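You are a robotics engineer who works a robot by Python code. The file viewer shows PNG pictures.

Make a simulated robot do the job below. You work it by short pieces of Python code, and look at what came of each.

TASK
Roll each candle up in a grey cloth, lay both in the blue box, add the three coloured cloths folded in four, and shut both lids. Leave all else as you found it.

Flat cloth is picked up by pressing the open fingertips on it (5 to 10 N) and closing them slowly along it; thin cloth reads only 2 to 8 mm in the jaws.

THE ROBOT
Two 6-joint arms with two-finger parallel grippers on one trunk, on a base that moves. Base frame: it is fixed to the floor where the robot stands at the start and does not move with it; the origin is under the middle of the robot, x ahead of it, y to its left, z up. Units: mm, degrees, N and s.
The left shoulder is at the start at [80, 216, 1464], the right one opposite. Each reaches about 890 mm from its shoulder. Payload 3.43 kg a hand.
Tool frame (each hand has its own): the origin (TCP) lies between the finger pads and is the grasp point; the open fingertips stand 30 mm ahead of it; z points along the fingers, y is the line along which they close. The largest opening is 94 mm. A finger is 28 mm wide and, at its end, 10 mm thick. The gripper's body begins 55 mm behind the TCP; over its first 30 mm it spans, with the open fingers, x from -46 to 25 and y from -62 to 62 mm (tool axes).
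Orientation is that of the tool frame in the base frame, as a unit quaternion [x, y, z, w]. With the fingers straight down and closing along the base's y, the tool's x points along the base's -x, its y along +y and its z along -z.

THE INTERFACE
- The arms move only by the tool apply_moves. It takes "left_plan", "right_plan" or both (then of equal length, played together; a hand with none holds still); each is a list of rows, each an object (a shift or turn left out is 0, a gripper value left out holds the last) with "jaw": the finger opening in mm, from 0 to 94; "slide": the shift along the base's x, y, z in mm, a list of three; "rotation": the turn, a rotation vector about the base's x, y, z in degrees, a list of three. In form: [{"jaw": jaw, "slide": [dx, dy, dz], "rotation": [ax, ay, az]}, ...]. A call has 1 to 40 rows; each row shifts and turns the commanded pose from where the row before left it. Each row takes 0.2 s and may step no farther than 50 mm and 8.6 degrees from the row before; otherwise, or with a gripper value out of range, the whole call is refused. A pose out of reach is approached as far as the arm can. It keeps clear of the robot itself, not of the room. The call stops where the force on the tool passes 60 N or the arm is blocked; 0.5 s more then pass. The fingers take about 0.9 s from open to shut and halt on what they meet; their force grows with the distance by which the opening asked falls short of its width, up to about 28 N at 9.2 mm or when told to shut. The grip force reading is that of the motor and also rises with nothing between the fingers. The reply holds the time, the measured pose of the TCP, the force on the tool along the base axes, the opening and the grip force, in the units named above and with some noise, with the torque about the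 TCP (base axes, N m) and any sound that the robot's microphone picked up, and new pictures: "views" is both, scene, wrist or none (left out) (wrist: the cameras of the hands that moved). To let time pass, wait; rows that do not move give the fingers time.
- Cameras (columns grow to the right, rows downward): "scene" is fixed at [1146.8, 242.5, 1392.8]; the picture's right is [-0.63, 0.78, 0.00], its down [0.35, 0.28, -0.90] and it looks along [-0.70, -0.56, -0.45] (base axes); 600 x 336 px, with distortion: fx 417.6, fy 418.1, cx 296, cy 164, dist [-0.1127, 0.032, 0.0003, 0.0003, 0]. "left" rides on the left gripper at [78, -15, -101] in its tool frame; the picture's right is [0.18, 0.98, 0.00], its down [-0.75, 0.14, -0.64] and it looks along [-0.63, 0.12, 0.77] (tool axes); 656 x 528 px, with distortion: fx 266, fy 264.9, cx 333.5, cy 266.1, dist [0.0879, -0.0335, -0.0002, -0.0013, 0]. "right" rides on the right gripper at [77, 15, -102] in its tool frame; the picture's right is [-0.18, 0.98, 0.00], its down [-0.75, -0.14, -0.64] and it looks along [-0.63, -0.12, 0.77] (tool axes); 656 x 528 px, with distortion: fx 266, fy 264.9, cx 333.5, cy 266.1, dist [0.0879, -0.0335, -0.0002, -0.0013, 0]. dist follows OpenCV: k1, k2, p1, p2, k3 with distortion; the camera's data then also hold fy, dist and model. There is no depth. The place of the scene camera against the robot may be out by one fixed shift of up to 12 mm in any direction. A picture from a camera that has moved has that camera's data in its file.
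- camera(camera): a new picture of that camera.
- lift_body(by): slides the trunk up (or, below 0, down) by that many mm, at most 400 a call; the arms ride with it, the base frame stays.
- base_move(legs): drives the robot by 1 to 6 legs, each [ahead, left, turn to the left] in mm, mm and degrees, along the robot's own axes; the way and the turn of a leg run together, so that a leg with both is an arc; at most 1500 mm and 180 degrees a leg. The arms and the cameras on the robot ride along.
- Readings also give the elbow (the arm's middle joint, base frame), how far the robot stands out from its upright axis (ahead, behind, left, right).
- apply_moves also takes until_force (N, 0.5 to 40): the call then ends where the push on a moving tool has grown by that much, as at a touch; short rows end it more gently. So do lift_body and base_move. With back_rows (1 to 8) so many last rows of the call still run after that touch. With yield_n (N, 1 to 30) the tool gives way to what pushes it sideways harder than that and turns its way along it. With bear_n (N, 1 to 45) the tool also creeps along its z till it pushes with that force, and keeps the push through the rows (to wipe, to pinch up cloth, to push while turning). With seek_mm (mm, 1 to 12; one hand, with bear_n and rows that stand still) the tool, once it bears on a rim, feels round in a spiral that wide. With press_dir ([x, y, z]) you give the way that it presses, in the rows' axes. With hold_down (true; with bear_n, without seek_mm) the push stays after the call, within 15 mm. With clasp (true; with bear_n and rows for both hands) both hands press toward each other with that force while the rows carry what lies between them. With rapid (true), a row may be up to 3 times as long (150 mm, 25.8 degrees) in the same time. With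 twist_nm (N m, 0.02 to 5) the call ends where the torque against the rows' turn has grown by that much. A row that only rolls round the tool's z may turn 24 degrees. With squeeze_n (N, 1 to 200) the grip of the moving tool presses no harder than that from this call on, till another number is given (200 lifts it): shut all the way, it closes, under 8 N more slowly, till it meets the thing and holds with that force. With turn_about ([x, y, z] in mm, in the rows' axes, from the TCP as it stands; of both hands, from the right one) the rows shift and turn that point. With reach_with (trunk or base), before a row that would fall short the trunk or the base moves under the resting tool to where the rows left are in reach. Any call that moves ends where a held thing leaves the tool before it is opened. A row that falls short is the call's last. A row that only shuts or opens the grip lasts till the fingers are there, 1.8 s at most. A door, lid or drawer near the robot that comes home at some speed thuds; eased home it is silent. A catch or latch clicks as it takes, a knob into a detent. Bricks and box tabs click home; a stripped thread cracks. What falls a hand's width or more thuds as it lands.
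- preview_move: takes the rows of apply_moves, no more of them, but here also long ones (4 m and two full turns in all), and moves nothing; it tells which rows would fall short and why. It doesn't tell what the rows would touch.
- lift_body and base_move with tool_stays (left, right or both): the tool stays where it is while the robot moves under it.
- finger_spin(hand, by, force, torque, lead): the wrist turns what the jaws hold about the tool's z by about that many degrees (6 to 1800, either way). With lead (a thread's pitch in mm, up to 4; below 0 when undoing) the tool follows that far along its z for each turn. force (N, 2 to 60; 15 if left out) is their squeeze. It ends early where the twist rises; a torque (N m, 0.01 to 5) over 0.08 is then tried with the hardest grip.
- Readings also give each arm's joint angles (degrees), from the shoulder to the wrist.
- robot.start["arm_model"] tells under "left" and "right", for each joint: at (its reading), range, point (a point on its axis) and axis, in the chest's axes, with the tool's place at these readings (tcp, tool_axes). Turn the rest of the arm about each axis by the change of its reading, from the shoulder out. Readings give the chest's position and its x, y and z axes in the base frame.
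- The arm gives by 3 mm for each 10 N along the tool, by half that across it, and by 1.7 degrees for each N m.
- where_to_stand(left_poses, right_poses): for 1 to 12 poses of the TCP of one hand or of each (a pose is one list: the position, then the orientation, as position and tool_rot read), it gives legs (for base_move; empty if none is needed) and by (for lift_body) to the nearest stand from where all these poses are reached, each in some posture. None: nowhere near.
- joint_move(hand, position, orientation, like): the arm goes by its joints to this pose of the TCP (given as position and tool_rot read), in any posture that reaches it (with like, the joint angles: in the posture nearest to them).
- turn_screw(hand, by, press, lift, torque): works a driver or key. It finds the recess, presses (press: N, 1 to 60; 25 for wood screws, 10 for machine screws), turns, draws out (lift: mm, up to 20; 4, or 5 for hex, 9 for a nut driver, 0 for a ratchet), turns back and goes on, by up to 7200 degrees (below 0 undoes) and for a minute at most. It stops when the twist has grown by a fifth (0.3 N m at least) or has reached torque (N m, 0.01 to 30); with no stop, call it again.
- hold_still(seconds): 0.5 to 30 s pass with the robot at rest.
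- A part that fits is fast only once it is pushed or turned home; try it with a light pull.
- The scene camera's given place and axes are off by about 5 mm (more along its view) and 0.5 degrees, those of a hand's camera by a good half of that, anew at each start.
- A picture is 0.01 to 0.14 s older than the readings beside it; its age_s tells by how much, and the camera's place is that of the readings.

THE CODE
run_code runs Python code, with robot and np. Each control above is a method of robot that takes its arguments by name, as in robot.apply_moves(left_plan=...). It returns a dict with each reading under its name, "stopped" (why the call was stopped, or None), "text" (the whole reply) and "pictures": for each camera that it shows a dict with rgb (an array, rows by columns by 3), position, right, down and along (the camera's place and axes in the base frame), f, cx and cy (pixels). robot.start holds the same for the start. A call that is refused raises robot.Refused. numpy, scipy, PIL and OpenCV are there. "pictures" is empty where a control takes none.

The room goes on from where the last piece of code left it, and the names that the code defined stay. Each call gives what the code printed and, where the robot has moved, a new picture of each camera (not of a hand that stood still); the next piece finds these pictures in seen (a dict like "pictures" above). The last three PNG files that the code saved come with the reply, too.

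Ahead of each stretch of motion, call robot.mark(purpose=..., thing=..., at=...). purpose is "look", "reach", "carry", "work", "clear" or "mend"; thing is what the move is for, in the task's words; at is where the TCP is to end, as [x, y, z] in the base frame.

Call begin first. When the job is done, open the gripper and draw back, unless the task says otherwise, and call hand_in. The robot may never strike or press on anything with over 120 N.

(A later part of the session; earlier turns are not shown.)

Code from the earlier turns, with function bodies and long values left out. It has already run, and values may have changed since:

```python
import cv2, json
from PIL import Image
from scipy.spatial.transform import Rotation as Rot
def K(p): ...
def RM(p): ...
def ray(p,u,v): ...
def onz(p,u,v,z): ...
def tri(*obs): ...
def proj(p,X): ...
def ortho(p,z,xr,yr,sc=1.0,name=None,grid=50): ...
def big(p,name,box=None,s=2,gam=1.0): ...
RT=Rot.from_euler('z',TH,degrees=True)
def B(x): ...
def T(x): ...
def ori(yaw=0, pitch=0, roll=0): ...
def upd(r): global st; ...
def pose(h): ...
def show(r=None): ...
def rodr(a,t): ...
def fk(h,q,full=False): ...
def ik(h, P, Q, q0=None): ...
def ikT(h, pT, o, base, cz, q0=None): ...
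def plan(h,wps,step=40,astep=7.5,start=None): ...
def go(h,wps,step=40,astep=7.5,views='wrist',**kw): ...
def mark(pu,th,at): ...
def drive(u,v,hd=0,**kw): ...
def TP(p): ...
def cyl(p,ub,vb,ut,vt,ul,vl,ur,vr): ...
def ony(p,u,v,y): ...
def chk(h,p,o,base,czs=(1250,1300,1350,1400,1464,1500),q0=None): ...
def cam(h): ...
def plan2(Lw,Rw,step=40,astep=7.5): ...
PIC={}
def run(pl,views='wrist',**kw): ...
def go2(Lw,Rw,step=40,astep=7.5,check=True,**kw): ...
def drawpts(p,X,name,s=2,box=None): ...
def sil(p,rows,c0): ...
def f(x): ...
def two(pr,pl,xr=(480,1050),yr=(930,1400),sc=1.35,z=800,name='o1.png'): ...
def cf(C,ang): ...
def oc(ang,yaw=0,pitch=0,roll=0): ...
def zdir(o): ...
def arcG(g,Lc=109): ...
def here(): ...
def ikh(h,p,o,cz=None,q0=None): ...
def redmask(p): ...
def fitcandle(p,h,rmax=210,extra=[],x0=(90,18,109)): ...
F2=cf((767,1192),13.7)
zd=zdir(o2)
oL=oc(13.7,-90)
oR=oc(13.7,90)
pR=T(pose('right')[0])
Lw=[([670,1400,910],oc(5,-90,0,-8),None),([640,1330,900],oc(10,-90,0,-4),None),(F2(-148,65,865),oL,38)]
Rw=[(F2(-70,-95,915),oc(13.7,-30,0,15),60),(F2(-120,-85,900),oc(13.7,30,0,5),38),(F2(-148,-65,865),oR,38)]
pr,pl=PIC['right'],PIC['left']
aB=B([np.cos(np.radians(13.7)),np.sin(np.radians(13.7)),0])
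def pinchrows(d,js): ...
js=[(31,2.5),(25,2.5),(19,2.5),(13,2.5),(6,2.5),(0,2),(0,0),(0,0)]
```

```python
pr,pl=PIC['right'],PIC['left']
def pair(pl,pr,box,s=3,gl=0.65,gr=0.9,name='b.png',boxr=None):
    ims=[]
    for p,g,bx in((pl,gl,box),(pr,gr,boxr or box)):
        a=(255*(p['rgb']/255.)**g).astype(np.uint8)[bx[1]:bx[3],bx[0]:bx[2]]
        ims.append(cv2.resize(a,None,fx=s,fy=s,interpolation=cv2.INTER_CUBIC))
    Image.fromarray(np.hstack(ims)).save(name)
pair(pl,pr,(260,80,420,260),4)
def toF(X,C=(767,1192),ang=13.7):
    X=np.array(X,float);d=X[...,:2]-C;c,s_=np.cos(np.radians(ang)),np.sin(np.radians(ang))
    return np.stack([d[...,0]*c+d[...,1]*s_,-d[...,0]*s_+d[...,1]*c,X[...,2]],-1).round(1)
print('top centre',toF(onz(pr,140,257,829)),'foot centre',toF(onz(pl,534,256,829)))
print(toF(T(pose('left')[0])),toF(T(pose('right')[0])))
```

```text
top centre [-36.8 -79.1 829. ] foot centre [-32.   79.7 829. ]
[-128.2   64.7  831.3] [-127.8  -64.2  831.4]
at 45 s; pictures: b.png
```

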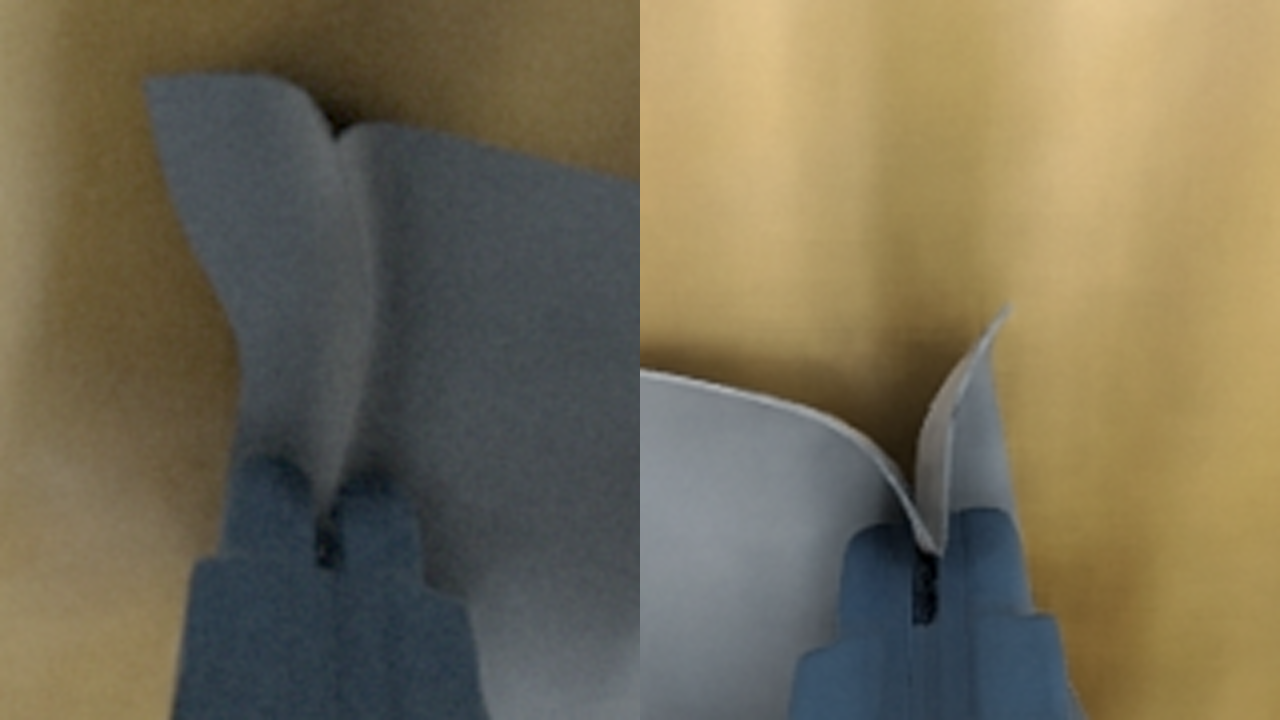

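```python
for cz in(1444,1380,1340):
    print(cz,[(pit,ikh('right',F2(30,-65,870),oc(13.7,90,pit),cz)[1],ikh('left',F2(30,65,870),oc(13.7,-90,pit),cz)[1]) for pit in(0,-10,-20,-30)], ikh('left',F2(-80,65,900),oL,cz)[1])
def tipwp(F,ang,a,b,z,yaw,pit,jaw=None,step=14):
    o=oc(ang,yaw,pit); return (F(a,b,z)-30*zdir(o),o,jaw,step)
ac,zc=-34.5,829
path=[(-91,-15,0),(-84,6,0),(-65,28,0),(-32,44,-3),(-3,38,-7)]
Lw=[tipwp(F2,13.7,ac+x,64.5,zc+z,-90,pit) for x,z,pit in path];Rw=[tipwp(F2,13.7,ac+x,-64.5,zc+z,90,pit) for x,z,pit in path]
mark('work','grey cloth',Rw[-1][0])
r=go2(Lw,Rw)
```

```text
1444 [(0, 0.0, 0.0), (-10, 1.7, 0.0), (-20, 29.4, 0.0), (-30, 57.9, 0.0)] 0.0
1380 [(0, 0.0, 0.0), (-10, 0.0, 0.0), (-20, 2.9, 0.0), (-30, 31.7, 8.0)] 0.0
1340 [(0, 0.0, 0.0), (-10, 0.0, 6.8), (-20, 0.0, 29.1), (-30, 17.3, 37.8)] 18.7
t 47.7 stopped None
  left T [ 720.7 1247.7  893.4] z [-0.12 -0.03 -0.99] y [ 0.96  0.23 -0.12] F [-0.5 -2.7 -0.1] w 1.9 g 26.0 q [-6.8, 8.4, 0.0, 89.4, 2.3, -104.2, -68.8]
  right T [ 750.5 1120.8  892.9] z [-0.12 -0.03 -0.99] y [-0.96 -0.24  0.13] F [0.8 0.3 2.4] w 1.6 g 26.2 q [-30.3, 25.6, 0.0, 64.5, 2.1, -96.9, -73.7]
  base T [ 258.5 1091.4] -0.4 chest z 1443.8
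at 48 s; pictures: scene, right, left
```

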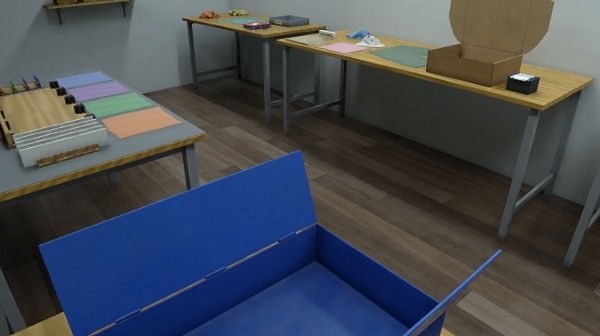

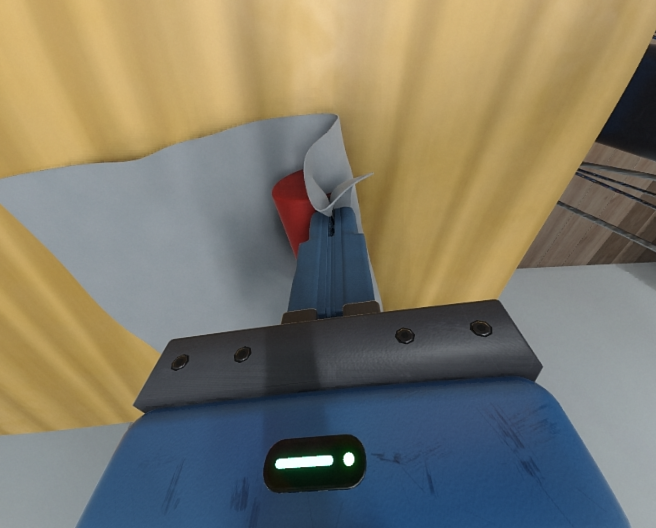

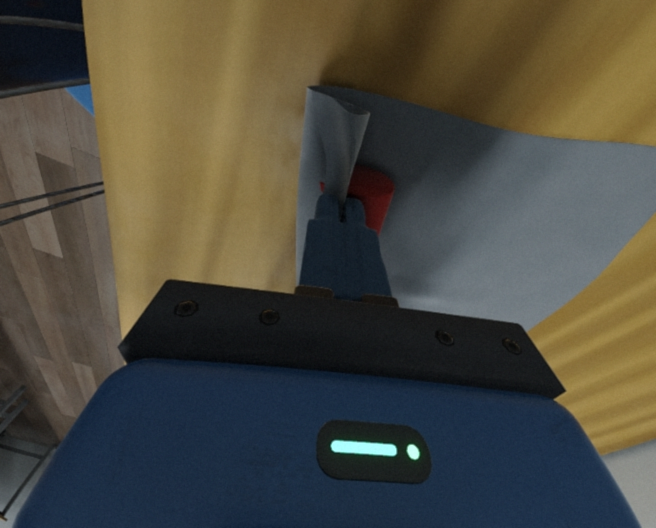

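```python
path=[(25,36,-8),(48,29,-8),(60,18,-8)]
Lw=[tipwp(F2,13.7,ac+x,64.5,zc+z,-90,pit,None,8) for x,z,pit in path];Rw=[tipwp(F2,13.7,ac+x,-64.5,zc+z,90,pit,None,8) for x,z,pit in path]
mark('work','grey cloth',Rw[-1][0])
r=go2(Lw,Rw)
pr,pl=PIC['right'],PIC['left']
pair(pl,pr,(240,70,450,280),3)
```

```text
t 50.7 stopped None
  left T [ 780.5 1261.8  878.7] z [-0.13 -0.03 -0.99] y [ 0.96  0.23 -0.14] F [ 0.6 -1.3  5.6] w 1.9 g 25.6 q [-4.0, 19.3, 0.0, 71.5, 2.4, -98.5, -72.0]
  right T [ 812.  1136.5  879.5] z [-0.13 -0.03 -0.99] y [-0.96 -0.23  0.13] F [3.2 0.  6.8] w 1.6 g 26.1 q [-28.5, 43.9, 0.0, 29.5, 2.1, -80.9, -75.9]
  base T [ 258.5 1091.4] -0.4 chest z 1444.0
at 51 s; pictures: scene, right, left, b.png
```

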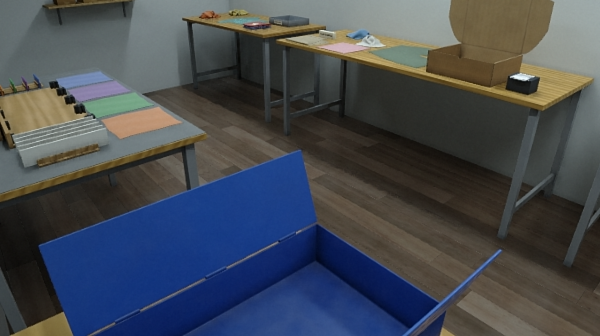

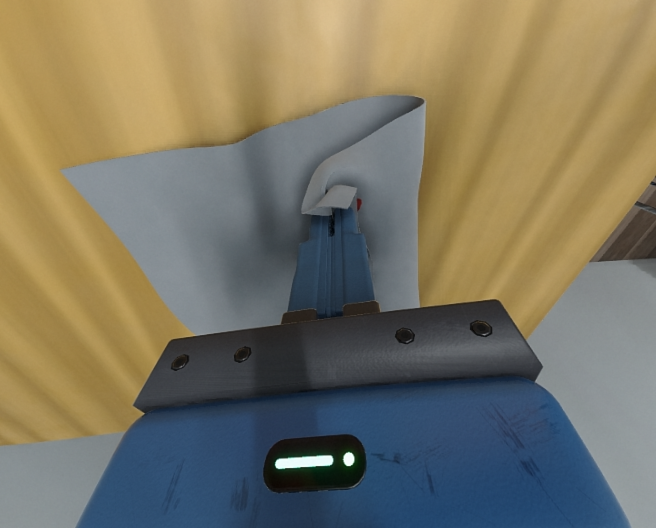

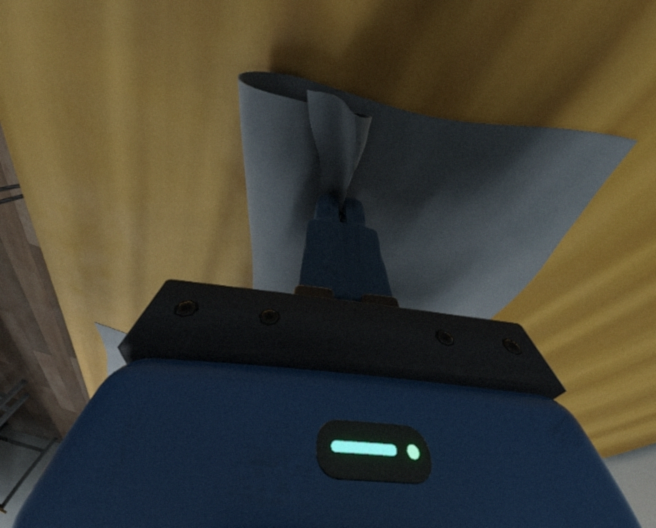

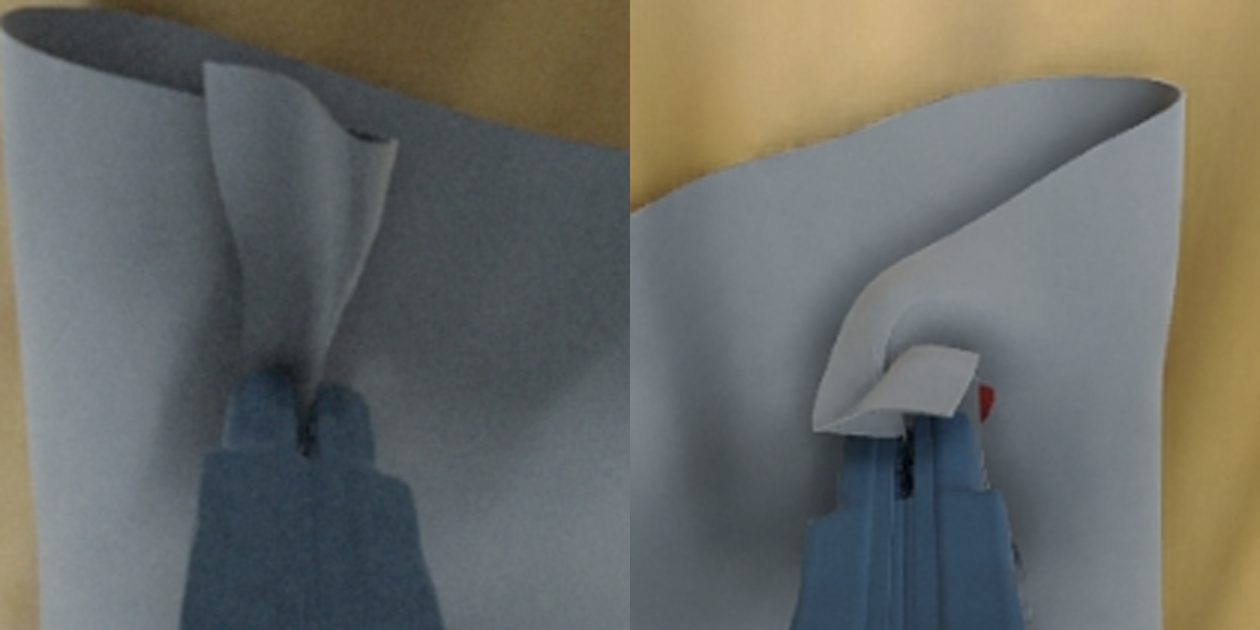

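```python
def FP(p,C=(767,1192),ang=13.7):
    q=dict(p);Rz=Rot.from_euler('z',-ang,degrees=True)
    q['position']=Rz.apply(np.array(p['position'])-[C[0],C[1],0])
    for k in('right','down','along'): q[k]=Rz.apply(p[k])
    return q
fr,fl=FP(pr),FP(pl)
for z in(830,845,858): print(z,'red',onz(fr,359,204,z).round(),'back R',onz(fr,418,250,z).round(),onz(fr,419,300,z).round(),'back L',onz(fl,250,230,z).round(),onz(fl,253,285,z).round())
print('loop',onz(fr,425,101,815).round(),onz(fl,239,79,815).round(),'far corners',onz(fr,62,170,801).round(),onz(fl,636,141,801).round())
print(toF(T(pose('left')[0])+30*zdir(pose('left')[1])),toF(T(pose('right')[0])+30*zdir(pose('right')[1])))
```

```text
830 red [  8. -62. 830.] back R [-31. -15. 830.] [-32.  41. 830.] back L [-30.  32. 830.] [-28. -21. 830.]
845 red [ 10. -70. 845.] back R [-25. -27. 845.] [-26.  23. 845.] back L [-24.  43. 845.] [-22.  -5. 845.]
858 red [ 12. -77. 858.] back R [-20. -38. 858.] [-21.   7. 858.] back L [-19.  52. 858.] [-17.   9. 858.]
loop [ -38. -106.  815.] [-39. 115. 815.] far corners [ 172. -110.  801.] [175. 127. 801.]
[ 25.5  64.6 849. ] [ 26.6 -64.6 849.8]
at 51 s; pictures: none, as the robot has not moved
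```

```python
path=[(66,20,-8,10),(72,22,-6,22),(72,24,-6,22),(74,48,-3,22),(60,75,0,22)]
Lw=[tipwp(F2,13.7,ac+x,64.5,zc+z,-90,pit,j,10 if z<60 else 18) for x,z,pit,j in path];Rw=[tipwp(F2,13.7,ac+x,-64.5,zc+z,90,pit,j,10 if z<60 else 18) for x,z,pit,j in path]
mark('clear','grey cloth',Rw[-1][0])
r=go2(Lw,Rw)
pr,pl=PIC['right'],PIC['left']
pair(pl,pr,(220,70,470,320),2.6)
```

```text
t 53.0 stopped None
  left T [ 775.6 1260.5  931.4] z [-0. -0. -1.] y [ 0.97  0.24 -0.  ] F [-0.6 -0.3 -0.2] w 22.1 g 0.0 q [-5.3, 13.8, 0.0, 89.4, 0.1, -103.2, -70.6]
  right T [ 805.6 1134.9  930.6] z [-0.01 -0.   -1.  ] y [-0.97 -0.24  0.01] F [-0.7 -0.7  1.3] w 21.8 g 0.0 q [-29.5, 31.4, 0.0, 62.1, 0.1, -93.8, -74.4]
  base T [ 258.4 1091.4] -0.4 chest z 1443.8
at 53 s; pictures: scene, right, left, b.png
```

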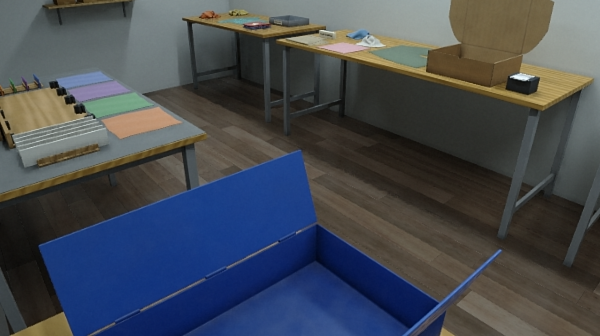

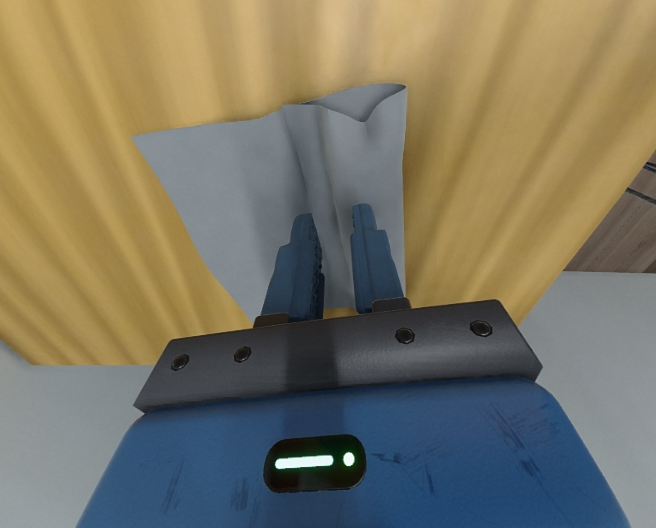

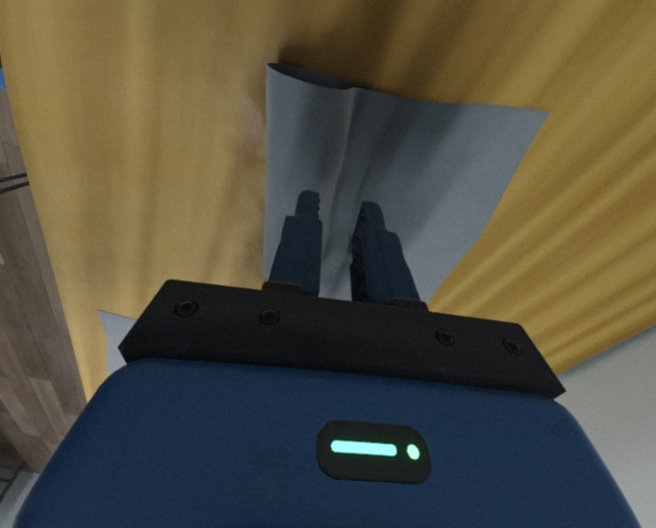

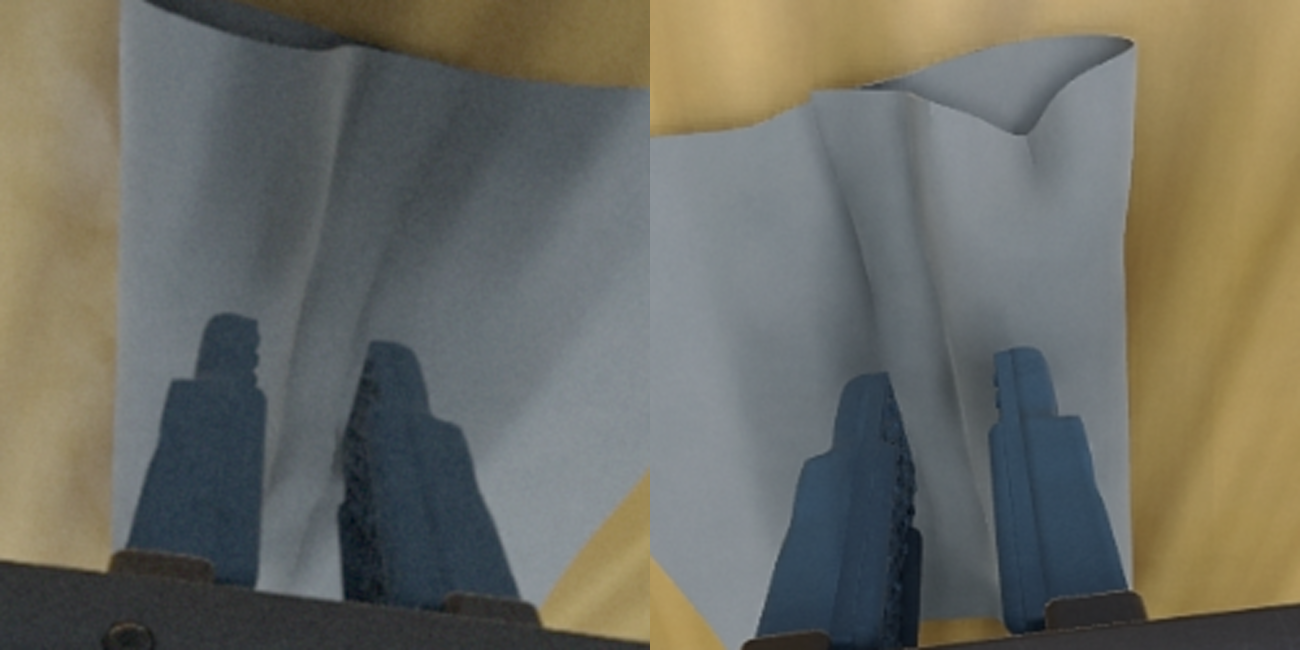

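```python
fr,fl=FP(pr),FP(pl)
def two(pr,pl,xr=(480,1050),yr=(930,1400),sc=1.35,z=800,name='o1.png',grid=50,gl=0.7,gr=1.0):
    pl=dict(pl);pl['rgb']=(255*(pl['rgb']/255.)**gl).astype(np.uint8)
    a=ortho(pl,z,xr,yr,sc,None,grid);b=ortho(pr,z,xr,yr,sc,None,grid)
    Image.fromarray(np.hstack([a,b])).save(name)
two(fr,fl,(-80,200),(-150,160),2.2,z=803,grid=25)
print('back R',onz(fr,404,200,838).round(),onz(fr,406,280,838).round(),'back L',onz(fl,265,180,838).round(),onz(fl,264,250,838).round())
print('edge R',onz(fr,283,106,803).round(),onz(fr,303,180,803).round(),'L',onz(fl,385,95,803).round(),onz(fl,363,190,803).round())
```

```text
back R [-28. -38. 838.] [-29.  50. 838.] back L [-25.  53. 838.] [-24. -13. 838.]
edge R [  51. -111.  803.] [ 51. -55. 803.] L [ 53. 117. 803.] [ 56.  45. 803.]
at 53 s; pictures: o1.png
```

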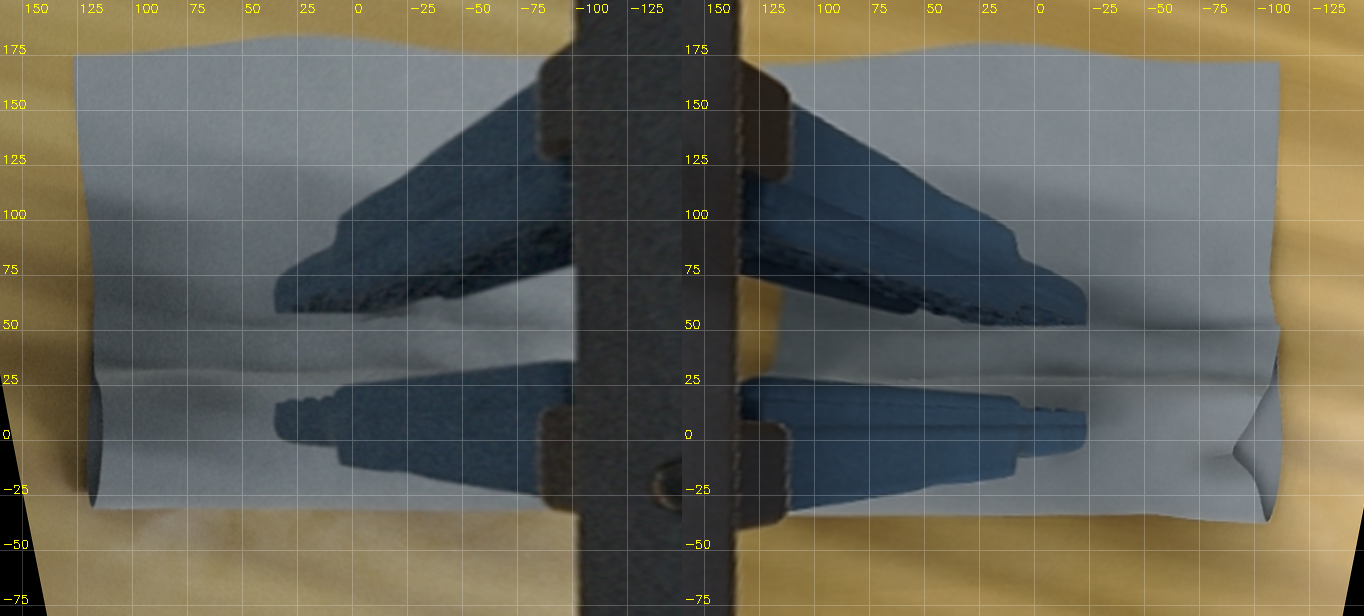

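```python
def stroke_pt(t,R,p=25,th0=-30):
    """tip centre relative to the candle centre after the candle has rolled t from the stroke's start"""
    pr_=np.radians(p); t1=R*np.radians(-p-th0)
    if t<t1: th=np.radians(th0)+t/R; s_=14
    elif t<t1+28: th=-pr_; s_=14-(t-t1)
    else: th=-pr_+(t-t1-28)/R; s_=-14
    return np.array([R*np.sin(th)-s_*np.cos(pr_),R*np.cos(th)-s_*np.sin(pr_)])
def stroke_wp(F,ang,a,zc,t,R,lift=0,p=25,b=0,step=12):
    x,z=stroke_pt(t,R,p); o=oc(ang,0,p)
    return (F(a+x,b,zc+z+lift)-30*zdir(o),o,None,step)
Rr=30.;zc=830.
w=stroke_wp(F2,13.7,2,zc,22,Rr,14)
Lw=[(F2(-5,50,935),oc(13.7,-45,12),94),(w[0],w[1],94)]
Rw=[(F2(40,-150,930),oc(13.7,90,0,15),94),(F2(55,-205,905),oc(13.7,90,0,30),94)]
mark('reach','candle in grey cloth',w[0])
r=go2(Lw,Rw,astep=8)
pr,pl=PIC['right'],PIC['left']
```

```text
t 56.0 stopped None
  left T [ 748.7 1187.9  901.3] z [ 0.41  0.1  -0.91] y [-0.24  0.97 -0.  ] F [-0.3 -0.5  0. ] w 93.8 g 0.0 q [-22.2, -0.3, 0.0, 98.1, -14.7, -77.8, 37.0]
  right T [ 869.1 1005.8  904.6] z [-0.12  0.48 -0.87] y [-0.97 -0.24 -0.  ] F [ 0.  -0.1  0.9] w 94.0 g 0.1 q [-3.8, 38.8, 0.0, 39.3, 29.5, -84.5, -104.9]
  base T [ 258.4 1091.4] -0.4 chest z 1443.8
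at 56 s; pictures: scene, right, left
```

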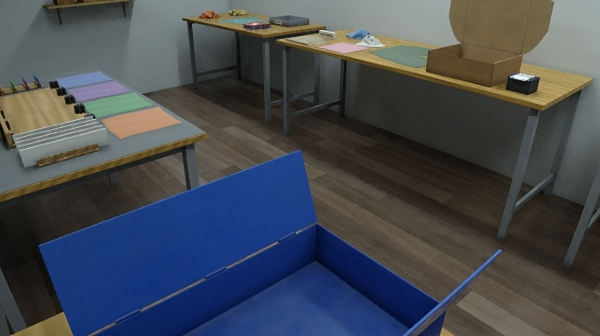

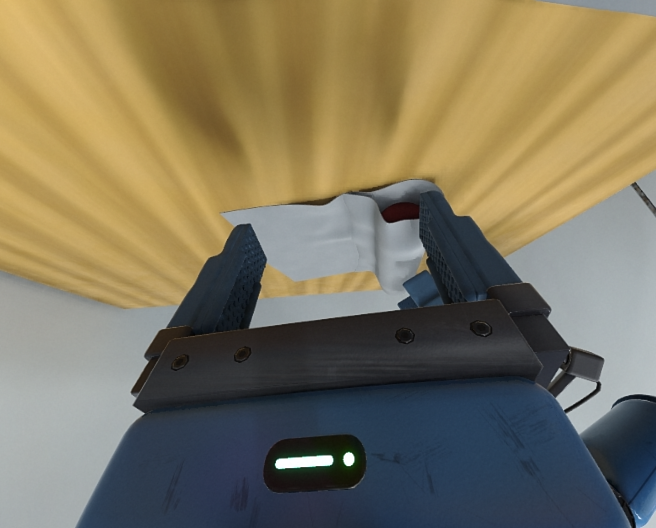

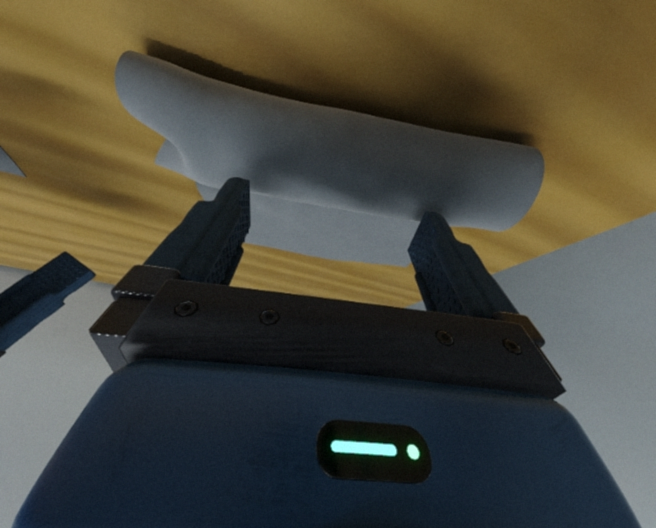

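```python
def rollpts(a,zc,R,bs=(-80,80),n=40):
    t=np.linspace(0,2*np.pi,n,endpoint=False)
    return np.vstack([np.c_[a+R*np.sin(t),np.full(n,b),zc+R*np.cos(t)] for b in bs])
def overlay(p,X,box,s,g=1.0):
    a=(255*(p['rgb']/255.)**g).astype(np.uint8)[box[1]:box[3],box[0]:box[2]]
    im=cv2.resize(a,None,fx=s,fy=s,interpolation=cv2.INTER_CUBIC)
    if X is not None:
        for u,v in proj(p,X): cv2.circle(im,(int((u-box[0]+.5)*s),int((v-box[1]+.5)*s)),1,(0,255,0),-1)
    return im
def rollview(a,zc,R,C=(767,1192),ang=13.7,boxr=(210,150,460,320)):
    fr,fl=FP(PIC['right'],C,ang),FP(PIC['left'],C,ang);X=rollpts(a,zc,R)
    Image.fromarray(overlay(fr,X,boxr,4.5)).save('b.png');Image.fromarray(overlay(fl,X,(60,0,620,310),2,0.7)).save('c.png')
rollview(2,829,27)
```

```text
at 56 s; pictures: b.png, c.png
```

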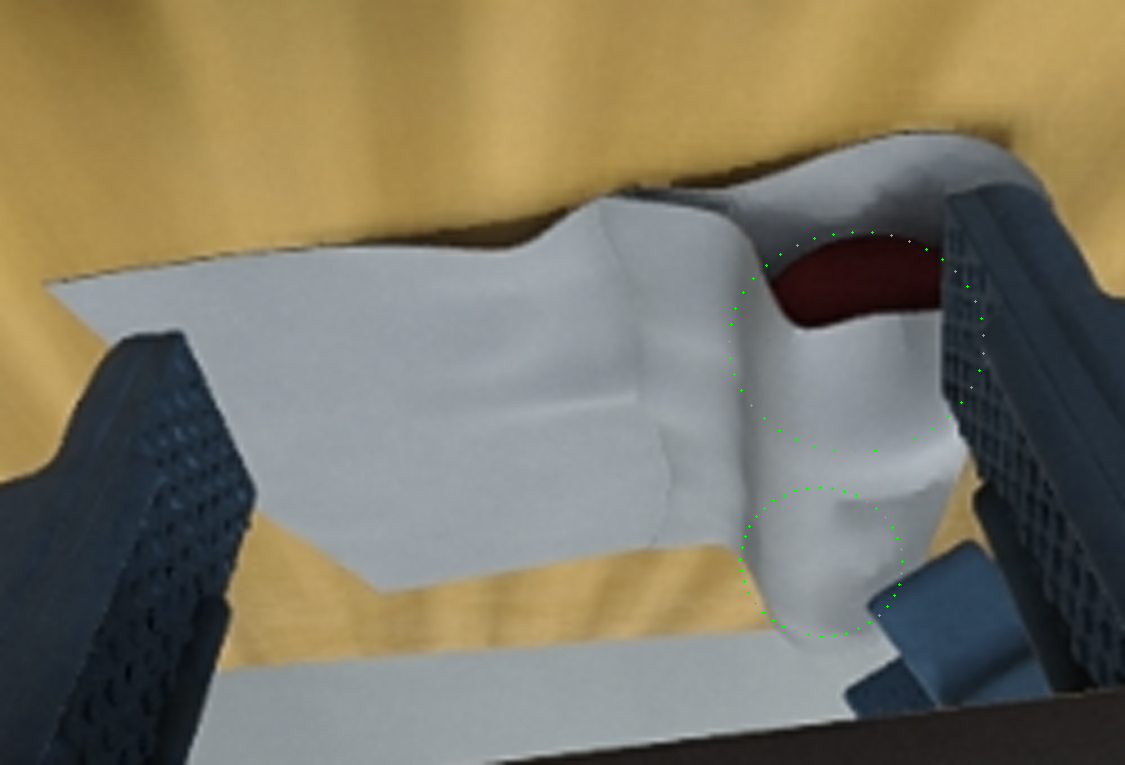

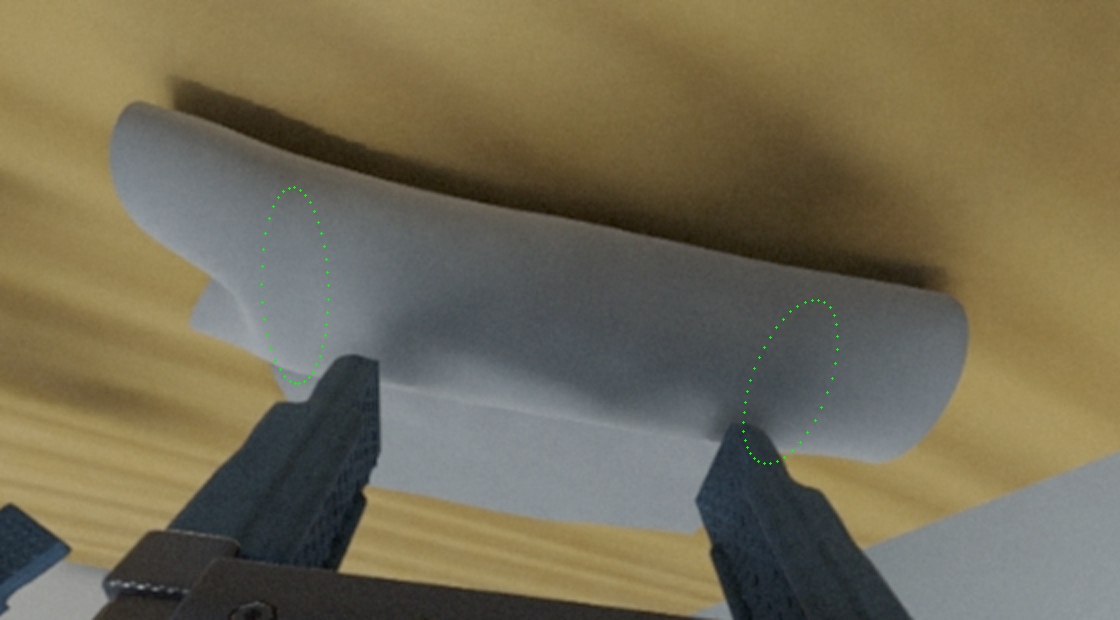

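```python
a0=0.
mark('work','candle in grey cloth',stroke_wp(F2,13.7,a0-22,zc,0,Rr)[0])
w=stroke_wp(F2,13.7,a0,zc,22,Rr,1.5,step=7)
r=go2([w],None,views='none')
r=run({'left_plan':[{}]*3},bear_n=5,press_dir=[0,0,-1],views='none')
print('tip z offset',T(pose('left')[0])-stroke_wp(F2,13.7,a0,zc,22,Rr)[0])
```

```text
t 56.9 stopped None
  left T [ 747.1 1186.7  887.5] z [ 0.41  0.11 -0.9 ] y [-0.24  0.97  0.  ] F [-1.3 -0.7  0.4] w 93.8 g 0.0 q [-22.8, -0.5, 0.0, 95.7, -15.5, -75.3, 38.1]
  right T [ 869.  1005.9  905.1] z [-0.12  0.48 -0.87] y [-0.97 -0.24 -0.  ] F [-0.1  0.1  0.8] w 94.0 g 0.0 q [-3.9, 38.7, 0.0, 39.6, 29.4, -84.7, -104.7]
  base T [ 258.4 1091.4] -0.4 chest z 1443.8
t 58.0 stopped None
  left T [ 746.8 1186.5  882.7] z [ 0.41  0.11 -0.9 ] y [-0.24  0.97  0.  ] F [-1.2 -0.3 -0.9] w 93.8 g 0.1 q [-22.8, -0.5, 0.0, 94.9, -15.6, -74.5, 38.4]
  right T [ 869.1 1005.8  905.1] z [-0.11  0.48 -0.87] y [-0.97 -0.24 -0.  ] F [0.  0.  0.8] w 94.0 g 0.0 q [-3.9, 38.7, 0.0, 39.6, 29.4, -84.7, -104.7]
  base T [ 258.4 1091.4] -0.4 chest z 1443.8
tip z offset [-0.29294723 -0.65401048 -3.95300129]
at 58 s; pictures: scene, left
```

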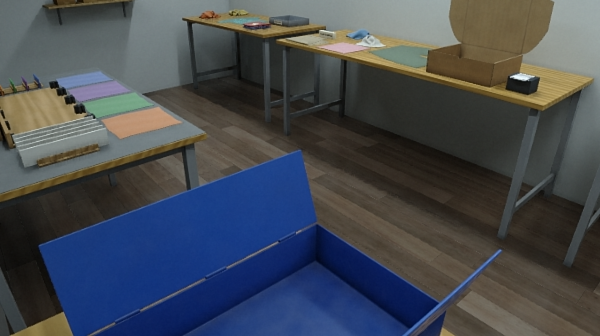

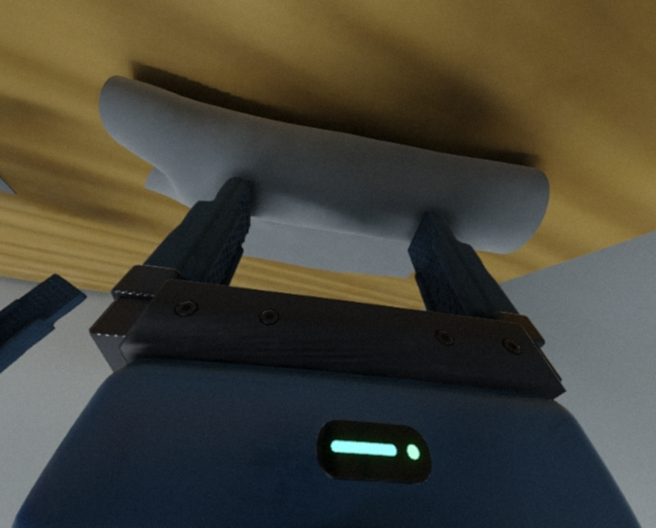

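```python
PIC['right']=cam('right');PIC['left']=cam('left')
fr=FP(PIC['right']);P,Q=pose('left');M=(RT.inv()*Q).as_matrix();P=T(P)
tips=toF(np.array([P+M@np.array([x,y,30]) for x in(-14,-7,0,7,14) for y in(-57,-47,47,57)]))
Image.fromarray(overlay(fr,np.vstack([rollpts(0,829,27,(-80,-52)),tips]),(340,160,460,320),7,0.8)).save('b.png')
```

```text
at 58 s; pictures: b.png
```

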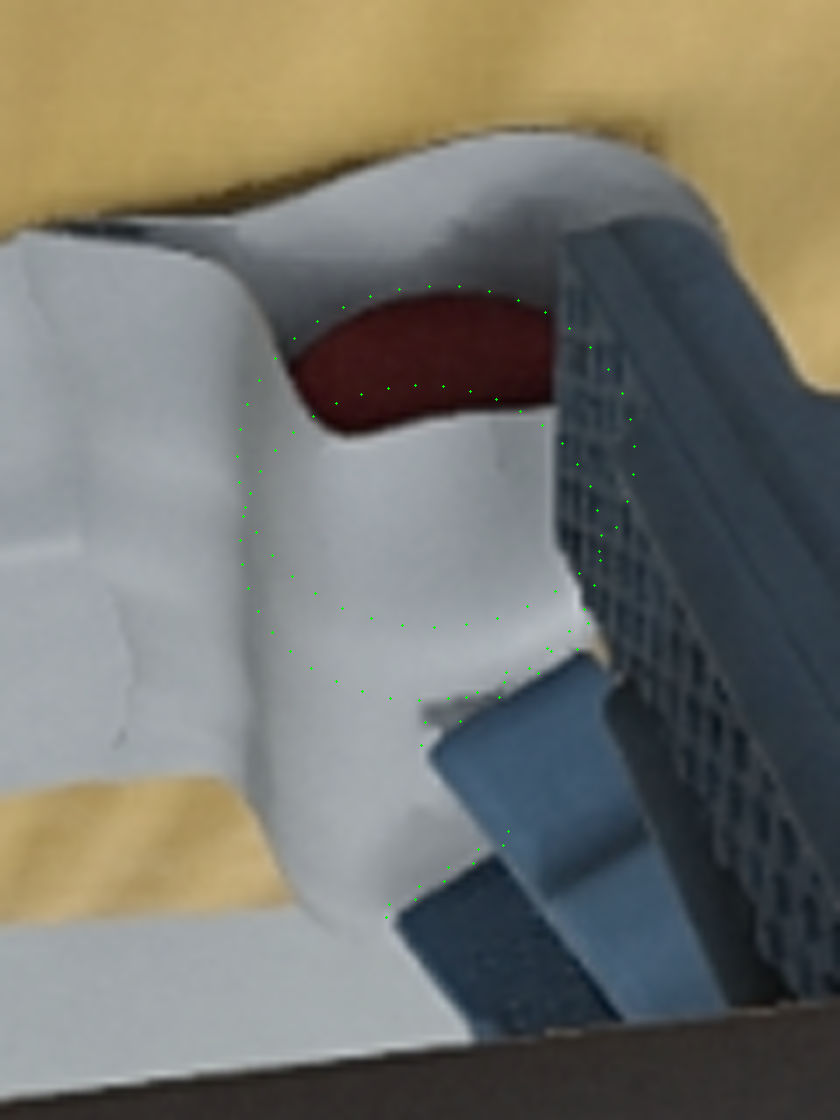

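```python
r=run({'left_plan':[{}]*4},bear_n=5,press_dir=[0,0,-1],views='none')
print('tip z offset',T(pose('left')[0])-stroke_wp(F2,13.7,a0,zc,22,Rr)[0])
```

```text
t 58.9 stopped None
  left T [ 747.  1186.4  881.8] z [ 0.42  0.1  -0.9 ] y [-0.24  0.97  0.  ] F [-3.6  1.3  6.1] w 93.8 g 0.1 q [-22.7, -0.5, 0.0, 94.6, -15.4, -74.0, 38.4]
  right T [ 868.5 1005.9  905.3] z [-0.12  0.48 -0.87] y [-0.97 -0.24 -0.  ] F [0.8 0.2 0.9] w 94.0 g 0.1 q [-3.9, 38.7, 0.0, 39.6, 29.4, -84.7, -104.7]
  base T [ 258.4 1091.4] -0.4 chest z 1443.8
tip z offset [-0.07682394 -0.7113753  -4.85300129]
at 59 s; pictures: scene
```

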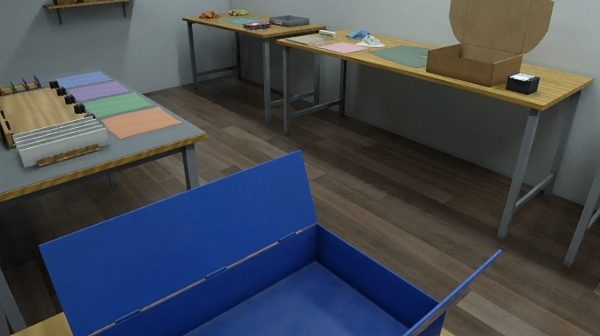

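```python
Rr,zc=28.,827.3
def roll_rows(t0,t1,R,ang,dt=4,p=25):
    n=int(np.ceil(abs(t1-t0)/dt)); ts=np.linspace(t0,t1,n+1)
    pts=np.array([stroke_pt(t,R,p)+[t,0] for t in ts]); d=np.diff(pts,axis=0)
    aB=B([np.cos(np.radians(ang)),np.sin(np.radians(ang)),0])
    return [dict(slide=(aB*x+np.array([0,0,z])).tolist()) for x,z in d]
r=run({'left_plan':roll_rows(22,1,Rr,13.7)},bear_n=5,press_dir=[0,0,-1])
PIC['right']=cam('right');rollview(-21,827.5,27)
```

```text
t 60.6 stopped None
  left T [ 708.1 1176.7  872.9] z [ 0.41  0.1  -0.9 ] y [-0.24  0.97  0.  ] F [-1.5 -0.   1.1] w 93.8 g 0.0 q [-27.1, -5.4, 0.0, 98.2, -17.1, -74.1, 43.1]
  right T [ 869.  1005.8  905.2] z [-0.12  0.48 -0.87] y [-0.97 -0.24 -0.  ] F [0.7 0.2 1. ] w 94.0 g 0.0 q [-3.9, 38.7, 0.0, 39.6, 29.4, -84.7, -104.7]
  base T [ 258.4 1091.4] -0.4 chest z 1443.8
at 61 s; pictures: scene, left, b.png, c.png
```

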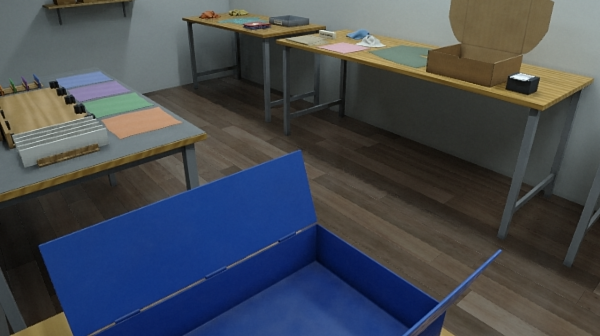

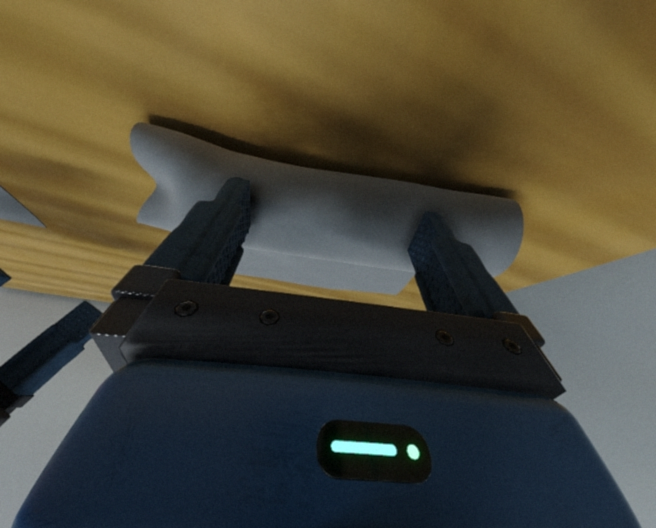

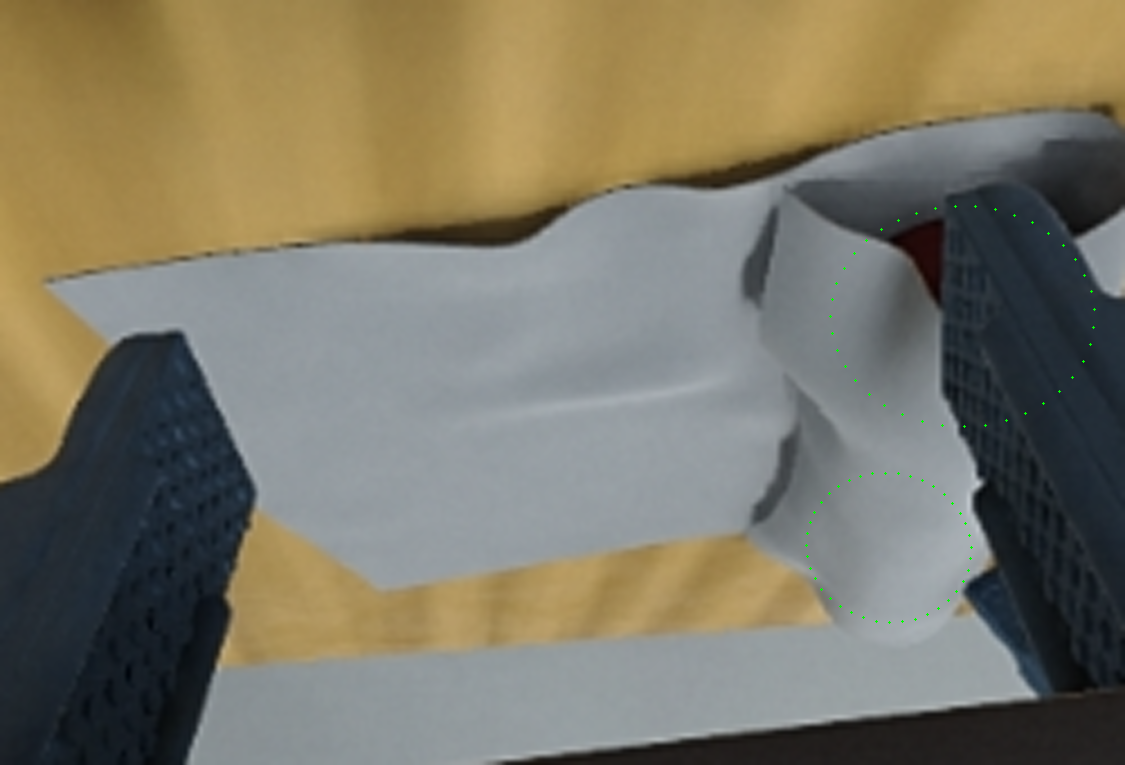

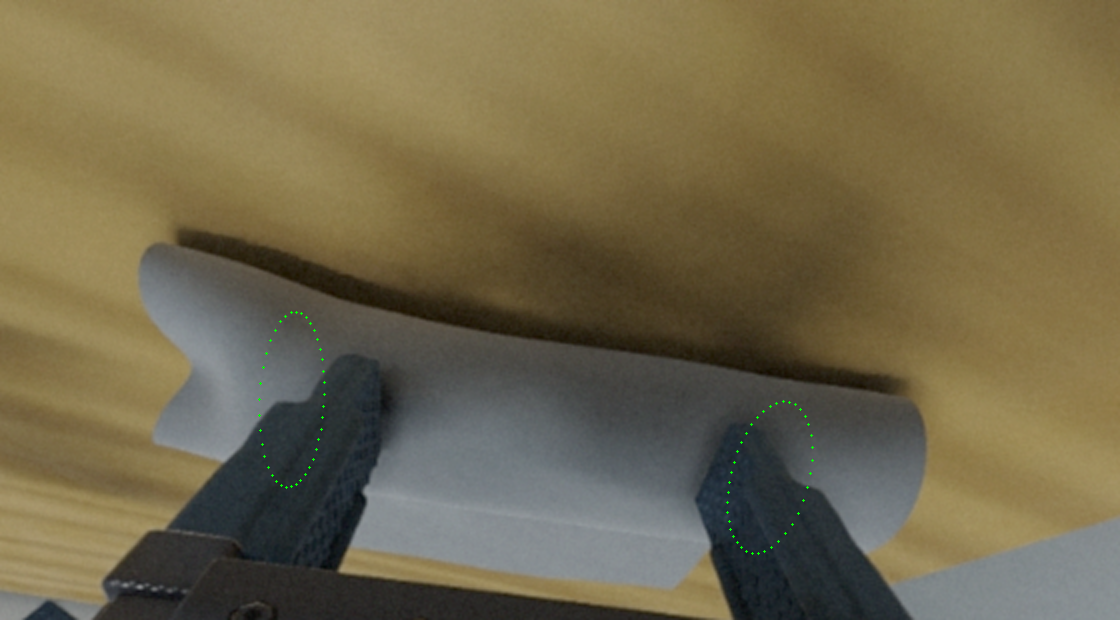

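```python
mark('work','candle in grey cloth',stroke_wp(F2,13.7,15,zc,36,Rr)[0])
r=run({'left_plan':[{}]+roll_rows(1,37,Rr,13.7)},bear_n=5,press_dir=[0,0,-1])
PIC['right']=cam('right');rollview(15,827.5,27)
```

```text
t 63.1 stopped None
  left T [ 773.9 1193.   887.1] z [ 0.41  0.1  -0.9 ] y [-0.24  0.97  0.  ] F [-2.6 -0.2  8.1] w 93.8 g 0.0 q [-20.1, 3.0, 0.0, 91.5, -14.5, -73.8, 35.6]
  right T [ 868.4 1005.6  905.5] z [-0.12  0.48 -0.87] y [-0.97 -0.24 -0.  ] F [ 1.1 -0.3  1. ] w 94.0 g 0.0 q [-3.9, 38.7, 0.0, 39.6, 29.4, -84.7, -104.7]
  base T [ 258.4 1091.4] -0.4 chest z 1443.8
at 63 s; pictures: scene, left, b.png, c.png
```

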